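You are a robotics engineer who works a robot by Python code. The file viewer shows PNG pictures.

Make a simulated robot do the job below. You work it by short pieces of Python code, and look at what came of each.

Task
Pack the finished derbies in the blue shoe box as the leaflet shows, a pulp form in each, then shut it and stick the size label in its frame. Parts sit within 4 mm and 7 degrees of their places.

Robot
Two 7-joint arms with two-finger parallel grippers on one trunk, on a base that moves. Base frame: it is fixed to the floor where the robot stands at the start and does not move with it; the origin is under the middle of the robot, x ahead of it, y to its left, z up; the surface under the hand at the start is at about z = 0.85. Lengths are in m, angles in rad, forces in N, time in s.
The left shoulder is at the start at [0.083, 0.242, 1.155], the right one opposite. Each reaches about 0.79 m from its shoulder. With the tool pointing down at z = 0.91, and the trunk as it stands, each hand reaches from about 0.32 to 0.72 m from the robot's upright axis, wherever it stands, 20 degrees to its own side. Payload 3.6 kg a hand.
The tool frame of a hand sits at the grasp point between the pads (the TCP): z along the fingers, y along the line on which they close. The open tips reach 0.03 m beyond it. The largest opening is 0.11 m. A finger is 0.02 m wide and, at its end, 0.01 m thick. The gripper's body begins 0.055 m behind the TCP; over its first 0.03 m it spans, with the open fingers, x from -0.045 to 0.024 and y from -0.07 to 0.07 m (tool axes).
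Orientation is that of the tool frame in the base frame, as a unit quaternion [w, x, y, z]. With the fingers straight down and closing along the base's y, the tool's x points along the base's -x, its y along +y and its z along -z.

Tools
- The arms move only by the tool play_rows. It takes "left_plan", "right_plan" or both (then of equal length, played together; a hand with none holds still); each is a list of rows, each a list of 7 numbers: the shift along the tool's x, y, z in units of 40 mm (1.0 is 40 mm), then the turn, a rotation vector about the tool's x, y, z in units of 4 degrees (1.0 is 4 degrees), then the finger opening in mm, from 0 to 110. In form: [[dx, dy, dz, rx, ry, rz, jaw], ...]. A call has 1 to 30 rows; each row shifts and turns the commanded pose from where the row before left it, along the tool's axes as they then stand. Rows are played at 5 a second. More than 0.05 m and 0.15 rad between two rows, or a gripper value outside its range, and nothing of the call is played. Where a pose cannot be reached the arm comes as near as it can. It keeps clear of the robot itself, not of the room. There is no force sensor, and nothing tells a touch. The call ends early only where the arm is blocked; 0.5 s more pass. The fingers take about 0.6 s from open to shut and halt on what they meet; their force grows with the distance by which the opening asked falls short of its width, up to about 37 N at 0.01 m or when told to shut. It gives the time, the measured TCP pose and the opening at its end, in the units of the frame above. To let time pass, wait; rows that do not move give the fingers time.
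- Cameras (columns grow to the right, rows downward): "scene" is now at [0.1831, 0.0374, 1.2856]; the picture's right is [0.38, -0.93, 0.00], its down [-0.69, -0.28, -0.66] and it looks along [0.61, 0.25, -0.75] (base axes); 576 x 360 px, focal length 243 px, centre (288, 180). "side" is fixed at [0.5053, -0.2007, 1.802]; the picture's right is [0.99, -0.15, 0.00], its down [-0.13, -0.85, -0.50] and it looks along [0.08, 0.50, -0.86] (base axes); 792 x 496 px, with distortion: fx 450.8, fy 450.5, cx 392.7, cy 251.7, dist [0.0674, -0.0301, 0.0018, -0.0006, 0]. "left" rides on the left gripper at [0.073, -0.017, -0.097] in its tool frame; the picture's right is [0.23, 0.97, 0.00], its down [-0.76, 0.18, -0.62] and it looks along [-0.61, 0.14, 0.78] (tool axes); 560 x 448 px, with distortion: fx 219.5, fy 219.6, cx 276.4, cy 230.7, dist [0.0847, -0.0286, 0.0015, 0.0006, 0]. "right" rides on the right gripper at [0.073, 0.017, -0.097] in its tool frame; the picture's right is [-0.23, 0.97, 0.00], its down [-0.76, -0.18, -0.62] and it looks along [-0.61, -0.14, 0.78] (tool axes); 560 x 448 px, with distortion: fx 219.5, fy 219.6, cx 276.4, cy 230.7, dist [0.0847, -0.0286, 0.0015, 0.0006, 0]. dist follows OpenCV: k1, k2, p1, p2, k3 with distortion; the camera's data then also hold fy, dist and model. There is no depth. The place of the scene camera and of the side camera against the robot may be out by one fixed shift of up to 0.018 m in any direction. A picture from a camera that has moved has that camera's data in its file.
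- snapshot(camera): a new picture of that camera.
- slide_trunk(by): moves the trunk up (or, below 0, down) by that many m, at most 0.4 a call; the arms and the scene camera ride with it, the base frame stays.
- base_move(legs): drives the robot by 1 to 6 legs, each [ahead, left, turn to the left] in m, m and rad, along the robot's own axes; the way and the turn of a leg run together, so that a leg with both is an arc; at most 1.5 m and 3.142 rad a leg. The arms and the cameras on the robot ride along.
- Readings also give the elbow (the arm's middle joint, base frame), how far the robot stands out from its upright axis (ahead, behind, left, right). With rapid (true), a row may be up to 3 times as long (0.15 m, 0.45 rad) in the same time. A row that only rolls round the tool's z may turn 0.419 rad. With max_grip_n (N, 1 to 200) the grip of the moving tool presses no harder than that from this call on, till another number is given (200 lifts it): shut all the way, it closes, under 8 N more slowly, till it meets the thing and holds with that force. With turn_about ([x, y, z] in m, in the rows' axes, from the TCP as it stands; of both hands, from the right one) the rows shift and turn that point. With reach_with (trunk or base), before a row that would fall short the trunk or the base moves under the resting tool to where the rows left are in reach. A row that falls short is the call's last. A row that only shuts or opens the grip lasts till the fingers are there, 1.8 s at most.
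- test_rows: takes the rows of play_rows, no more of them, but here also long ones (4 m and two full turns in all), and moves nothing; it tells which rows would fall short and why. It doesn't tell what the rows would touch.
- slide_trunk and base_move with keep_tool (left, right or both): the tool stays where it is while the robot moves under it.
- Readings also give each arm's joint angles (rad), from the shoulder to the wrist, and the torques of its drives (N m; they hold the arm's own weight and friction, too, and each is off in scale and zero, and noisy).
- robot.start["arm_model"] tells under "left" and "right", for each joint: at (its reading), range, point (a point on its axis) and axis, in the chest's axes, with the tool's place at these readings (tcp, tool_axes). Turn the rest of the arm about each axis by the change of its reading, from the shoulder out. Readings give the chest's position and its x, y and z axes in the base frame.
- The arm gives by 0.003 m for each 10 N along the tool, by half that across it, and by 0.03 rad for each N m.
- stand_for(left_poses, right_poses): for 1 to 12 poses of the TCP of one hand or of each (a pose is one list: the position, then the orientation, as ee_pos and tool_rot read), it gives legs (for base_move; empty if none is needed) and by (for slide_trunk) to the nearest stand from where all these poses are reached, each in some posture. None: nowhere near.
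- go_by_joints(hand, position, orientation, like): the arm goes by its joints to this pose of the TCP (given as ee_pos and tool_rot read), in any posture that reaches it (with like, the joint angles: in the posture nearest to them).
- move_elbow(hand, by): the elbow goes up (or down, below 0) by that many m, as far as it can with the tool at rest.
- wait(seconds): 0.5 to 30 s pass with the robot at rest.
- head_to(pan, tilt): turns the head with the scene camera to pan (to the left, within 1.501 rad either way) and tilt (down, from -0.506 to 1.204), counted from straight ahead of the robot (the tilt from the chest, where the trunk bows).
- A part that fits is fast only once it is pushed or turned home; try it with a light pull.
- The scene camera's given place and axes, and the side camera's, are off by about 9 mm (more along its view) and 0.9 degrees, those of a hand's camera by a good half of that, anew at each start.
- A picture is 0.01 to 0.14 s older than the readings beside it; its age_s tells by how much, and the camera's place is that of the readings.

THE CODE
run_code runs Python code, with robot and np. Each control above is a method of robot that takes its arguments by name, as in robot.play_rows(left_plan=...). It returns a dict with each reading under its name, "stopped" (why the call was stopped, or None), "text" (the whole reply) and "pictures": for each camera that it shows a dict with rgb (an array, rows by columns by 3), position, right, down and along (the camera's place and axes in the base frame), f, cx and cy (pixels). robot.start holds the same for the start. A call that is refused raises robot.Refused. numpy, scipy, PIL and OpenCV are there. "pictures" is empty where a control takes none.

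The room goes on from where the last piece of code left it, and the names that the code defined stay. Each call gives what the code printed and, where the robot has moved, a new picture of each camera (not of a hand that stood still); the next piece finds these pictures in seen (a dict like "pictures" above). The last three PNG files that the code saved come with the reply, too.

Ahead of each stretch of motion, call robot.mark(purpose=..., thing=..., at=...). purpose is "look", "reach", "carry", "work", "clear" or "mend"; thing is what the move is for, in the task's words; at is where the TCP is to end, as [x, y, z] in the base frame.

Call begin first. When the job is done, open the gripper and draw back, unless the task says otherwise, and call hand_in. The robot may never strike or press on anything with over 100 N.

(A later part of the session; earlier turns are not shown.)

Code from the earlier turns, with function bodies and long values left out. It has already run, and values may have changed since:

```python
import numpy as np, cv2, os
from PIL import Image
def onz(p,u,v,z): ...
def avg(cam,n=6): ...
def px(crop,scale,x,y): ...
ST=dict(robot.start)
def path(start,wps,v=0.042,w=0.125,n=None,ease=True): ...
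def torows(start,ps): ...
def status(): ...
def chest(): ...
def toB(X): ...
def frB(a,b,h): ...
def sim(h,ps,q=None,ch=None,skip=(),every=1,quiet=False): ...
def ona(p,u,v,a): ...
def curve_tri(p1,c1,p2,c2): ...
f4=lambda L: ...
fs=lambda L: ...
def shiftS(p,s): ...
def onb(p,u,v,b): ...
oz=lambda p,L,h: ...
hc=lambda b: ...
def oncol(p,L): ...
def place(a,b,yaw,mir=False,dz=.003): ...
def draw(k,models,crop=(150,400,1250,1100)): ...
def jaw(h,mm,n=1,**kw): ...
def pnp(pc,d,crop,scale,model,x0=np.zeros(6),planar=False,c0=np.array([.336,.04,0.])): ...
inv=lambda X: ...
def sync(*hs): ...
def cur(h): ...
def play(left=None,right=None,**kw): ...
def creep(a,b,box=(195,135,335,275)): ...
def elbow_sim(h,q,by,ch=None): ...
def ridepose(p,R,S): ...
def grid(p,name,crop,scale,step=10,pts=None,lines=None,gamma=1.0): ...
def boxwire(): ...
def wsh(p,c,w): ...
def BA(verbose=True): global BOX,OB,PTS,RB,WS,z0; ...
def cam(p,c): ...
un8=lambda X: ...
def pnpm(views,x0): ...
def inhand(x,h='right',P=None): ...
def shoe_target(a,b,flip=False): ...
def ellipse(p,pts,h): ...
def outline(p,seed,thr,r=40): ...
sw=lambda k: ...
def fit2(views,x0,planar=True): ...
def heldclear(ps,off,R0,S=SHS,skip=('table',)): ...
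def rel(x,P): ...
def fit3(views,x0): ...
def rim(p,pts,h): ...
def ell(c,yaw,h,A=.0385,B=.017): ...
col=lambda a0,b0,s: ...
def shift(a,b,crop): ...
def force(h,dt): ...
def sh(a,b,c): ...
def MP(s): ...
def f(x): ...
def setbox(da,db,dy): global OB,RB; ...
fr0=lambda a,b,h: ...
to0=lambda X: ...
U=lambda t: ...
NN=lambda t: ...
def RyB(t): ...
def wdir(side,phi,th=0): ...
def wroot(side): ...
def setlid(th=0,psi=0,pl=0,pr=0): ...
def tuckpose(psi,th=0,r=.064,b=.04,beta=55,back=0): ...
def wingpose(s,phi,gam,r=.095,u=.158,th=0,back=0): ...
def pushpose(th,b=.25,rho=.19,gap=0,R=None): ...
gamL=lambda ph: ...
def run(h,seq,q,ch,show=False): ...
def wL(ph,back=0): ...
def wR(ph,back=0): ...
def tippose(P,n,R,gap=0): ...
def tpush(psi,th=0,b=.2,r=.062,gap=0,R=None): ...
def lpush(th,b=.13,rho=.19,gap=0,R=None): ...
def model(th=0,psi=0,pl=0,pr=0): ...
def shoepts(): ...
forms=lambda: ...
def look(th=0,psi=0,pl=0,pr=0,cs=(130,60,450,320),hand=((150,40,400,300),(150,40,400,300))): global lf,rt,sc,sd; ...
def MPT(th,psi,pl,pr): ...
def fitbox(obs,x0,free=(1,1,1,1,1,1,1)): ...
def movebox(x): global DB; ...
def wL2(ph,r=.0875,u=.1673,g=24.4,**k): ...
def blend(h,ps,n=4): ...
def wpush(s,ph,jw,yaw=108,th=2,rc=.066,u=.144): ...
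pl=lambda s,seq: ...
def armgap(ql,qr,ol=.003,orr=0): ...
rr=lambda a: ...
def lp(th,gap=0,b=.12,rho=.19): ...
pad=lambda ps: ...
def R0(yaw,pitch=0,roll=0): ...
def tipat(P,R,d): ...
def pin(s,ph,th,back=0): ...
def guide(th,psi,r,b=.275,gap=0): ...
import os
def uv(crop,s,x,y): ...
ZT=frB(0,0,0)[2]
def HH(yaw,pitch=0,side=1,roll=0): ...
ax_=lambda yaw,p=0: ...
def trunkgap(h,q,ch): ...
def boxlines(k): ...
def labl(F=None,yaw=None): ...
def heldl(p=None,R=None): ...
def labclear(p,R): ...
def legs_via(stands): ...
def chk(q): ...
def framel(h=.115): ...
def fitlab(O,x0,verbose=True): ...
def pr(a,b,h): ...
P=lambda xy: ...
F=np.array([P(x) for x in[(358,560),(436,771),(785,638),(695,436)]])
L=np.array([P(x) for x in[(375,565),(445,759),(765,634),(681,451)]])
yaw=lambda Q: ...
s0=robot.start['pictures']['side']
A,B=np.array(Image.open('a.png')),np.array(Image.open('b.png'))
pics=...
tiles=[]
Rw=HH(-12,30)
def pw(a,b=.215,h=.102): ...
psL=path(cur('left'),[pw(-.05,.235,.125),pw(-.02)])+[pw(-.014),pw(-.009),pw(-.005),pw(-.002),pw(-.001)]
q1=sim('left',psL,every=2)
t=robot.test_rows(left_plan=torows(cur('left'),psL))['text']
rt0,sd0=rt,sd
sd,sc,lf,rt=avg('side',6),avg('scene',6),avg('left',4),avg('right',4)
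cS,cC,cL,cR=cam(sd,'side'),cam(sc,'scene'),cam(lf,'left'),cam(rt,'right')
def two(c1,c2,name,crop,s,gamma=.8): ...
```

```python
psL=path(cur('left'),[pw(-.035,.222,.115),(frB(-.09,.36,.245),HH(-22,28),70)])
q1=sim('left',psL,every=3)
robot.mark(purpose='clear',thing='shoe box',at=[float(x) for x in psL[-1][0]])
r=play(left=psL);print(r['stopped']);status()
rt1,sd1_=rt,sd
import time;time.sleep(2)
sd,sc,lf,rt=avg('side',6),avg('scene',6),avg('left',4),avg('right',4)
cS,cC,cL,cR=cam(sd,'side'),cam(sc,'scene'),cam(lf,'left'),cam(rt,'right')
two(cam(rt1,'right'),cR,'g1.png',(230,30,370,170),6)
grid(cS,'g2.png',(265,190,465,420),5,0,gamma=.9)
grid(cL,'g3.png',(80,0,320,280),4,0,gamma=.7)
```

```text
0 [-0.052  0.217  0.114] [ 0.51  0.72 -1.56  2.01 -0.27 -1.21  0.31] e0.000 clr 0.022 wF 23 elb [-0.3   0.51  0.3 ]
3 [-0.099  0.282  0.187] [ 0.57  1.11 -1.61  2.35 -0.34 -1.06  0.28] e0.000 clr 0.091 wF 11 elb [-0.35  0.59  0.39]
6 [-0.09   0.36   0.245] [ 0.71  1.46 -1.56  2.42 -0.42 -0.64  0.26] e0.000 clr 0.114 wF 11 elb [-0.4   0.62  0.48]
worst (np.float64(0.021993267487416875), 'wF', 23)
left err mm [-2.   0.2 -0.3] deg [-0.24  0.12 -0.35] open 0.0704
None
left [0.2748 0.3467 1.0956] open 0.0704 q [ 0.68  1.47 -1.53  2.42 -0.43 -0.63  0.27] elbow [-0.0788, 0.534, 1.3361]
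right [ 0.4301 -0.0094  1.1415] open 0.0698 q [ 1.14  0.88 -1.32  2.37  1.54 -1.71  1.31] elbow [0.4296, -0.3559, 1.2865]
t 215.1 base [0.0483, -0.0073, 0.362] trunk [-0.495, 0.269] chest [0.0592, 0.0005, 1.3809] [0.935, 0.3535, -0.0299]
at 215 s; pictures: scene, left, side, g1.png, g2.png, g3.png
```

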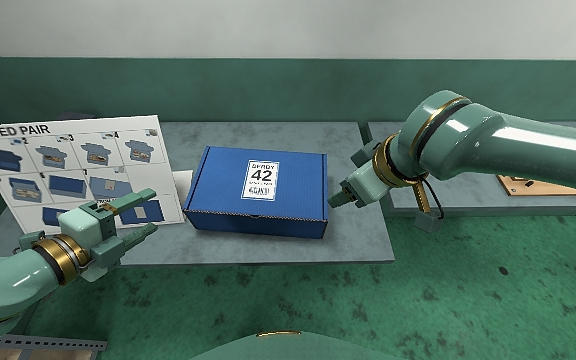

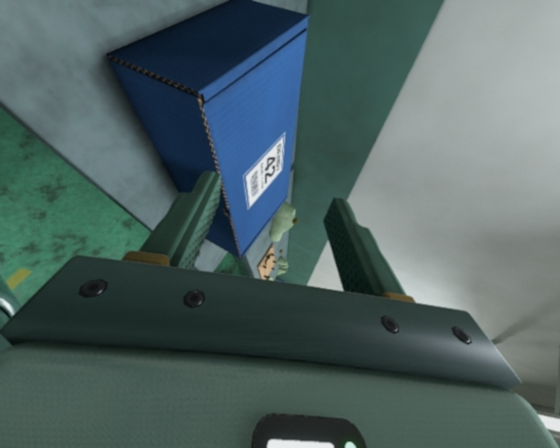

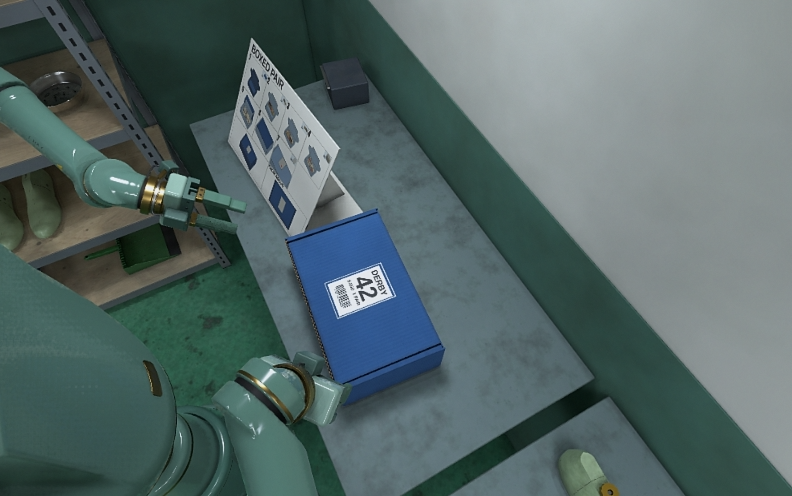

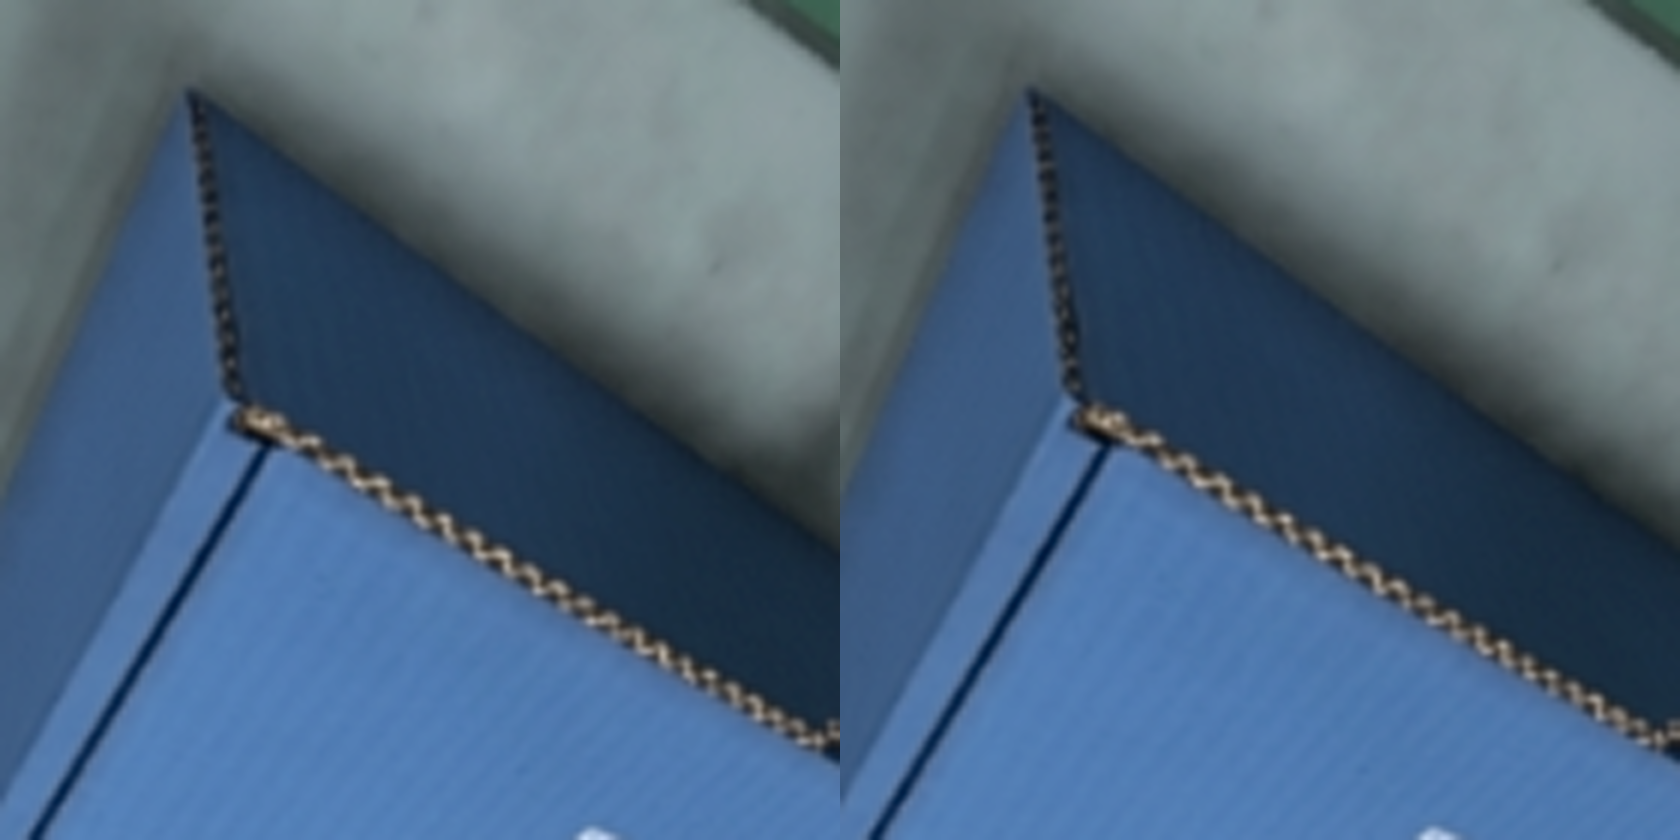

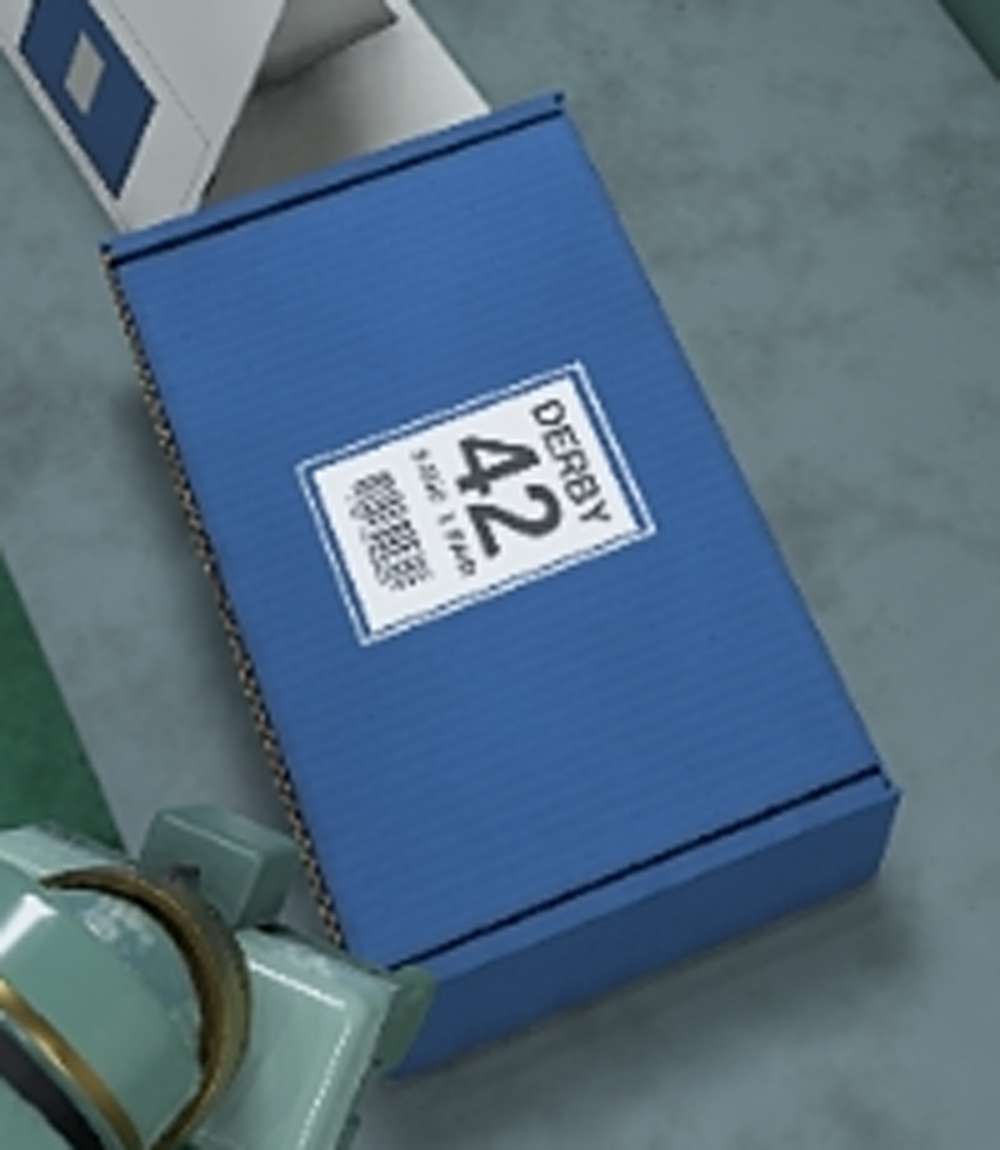

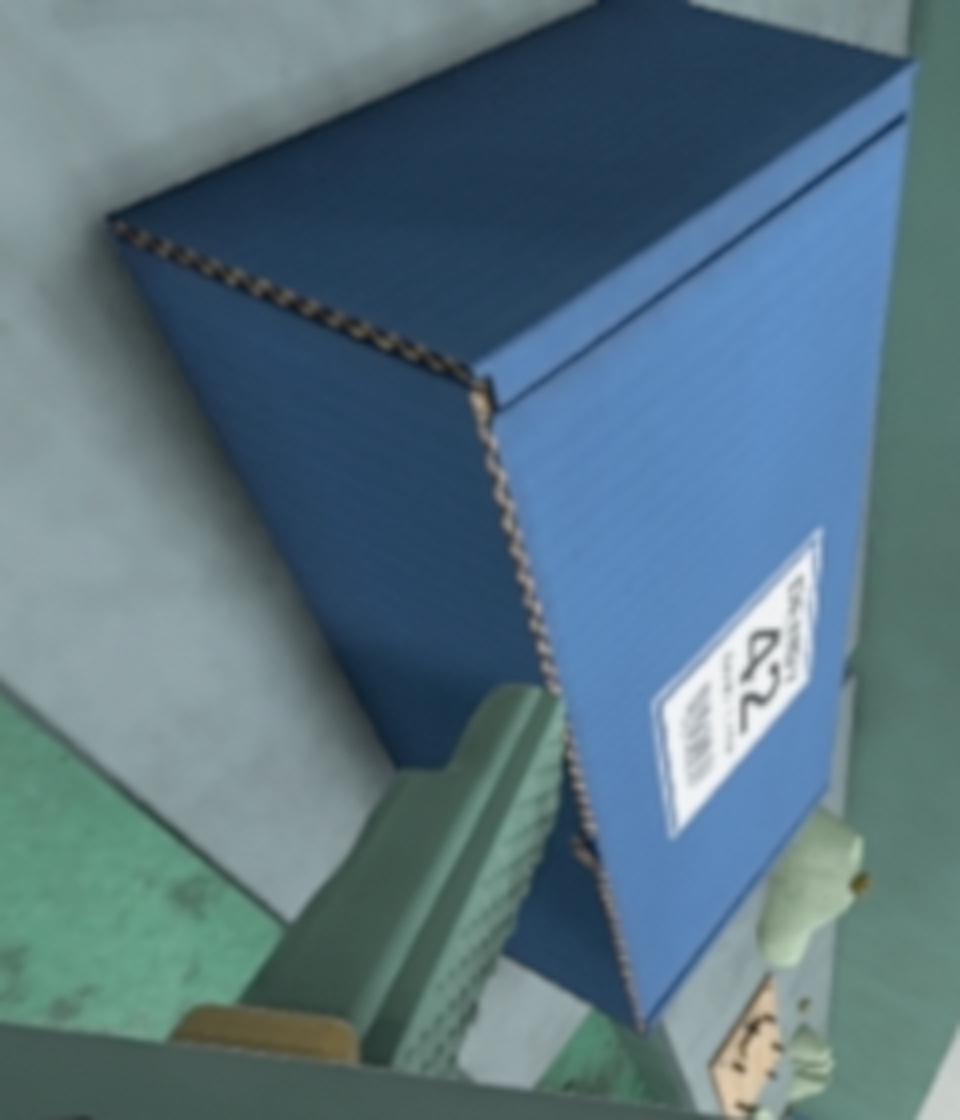

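Request:
hand_in()

```text
Handed in.
```

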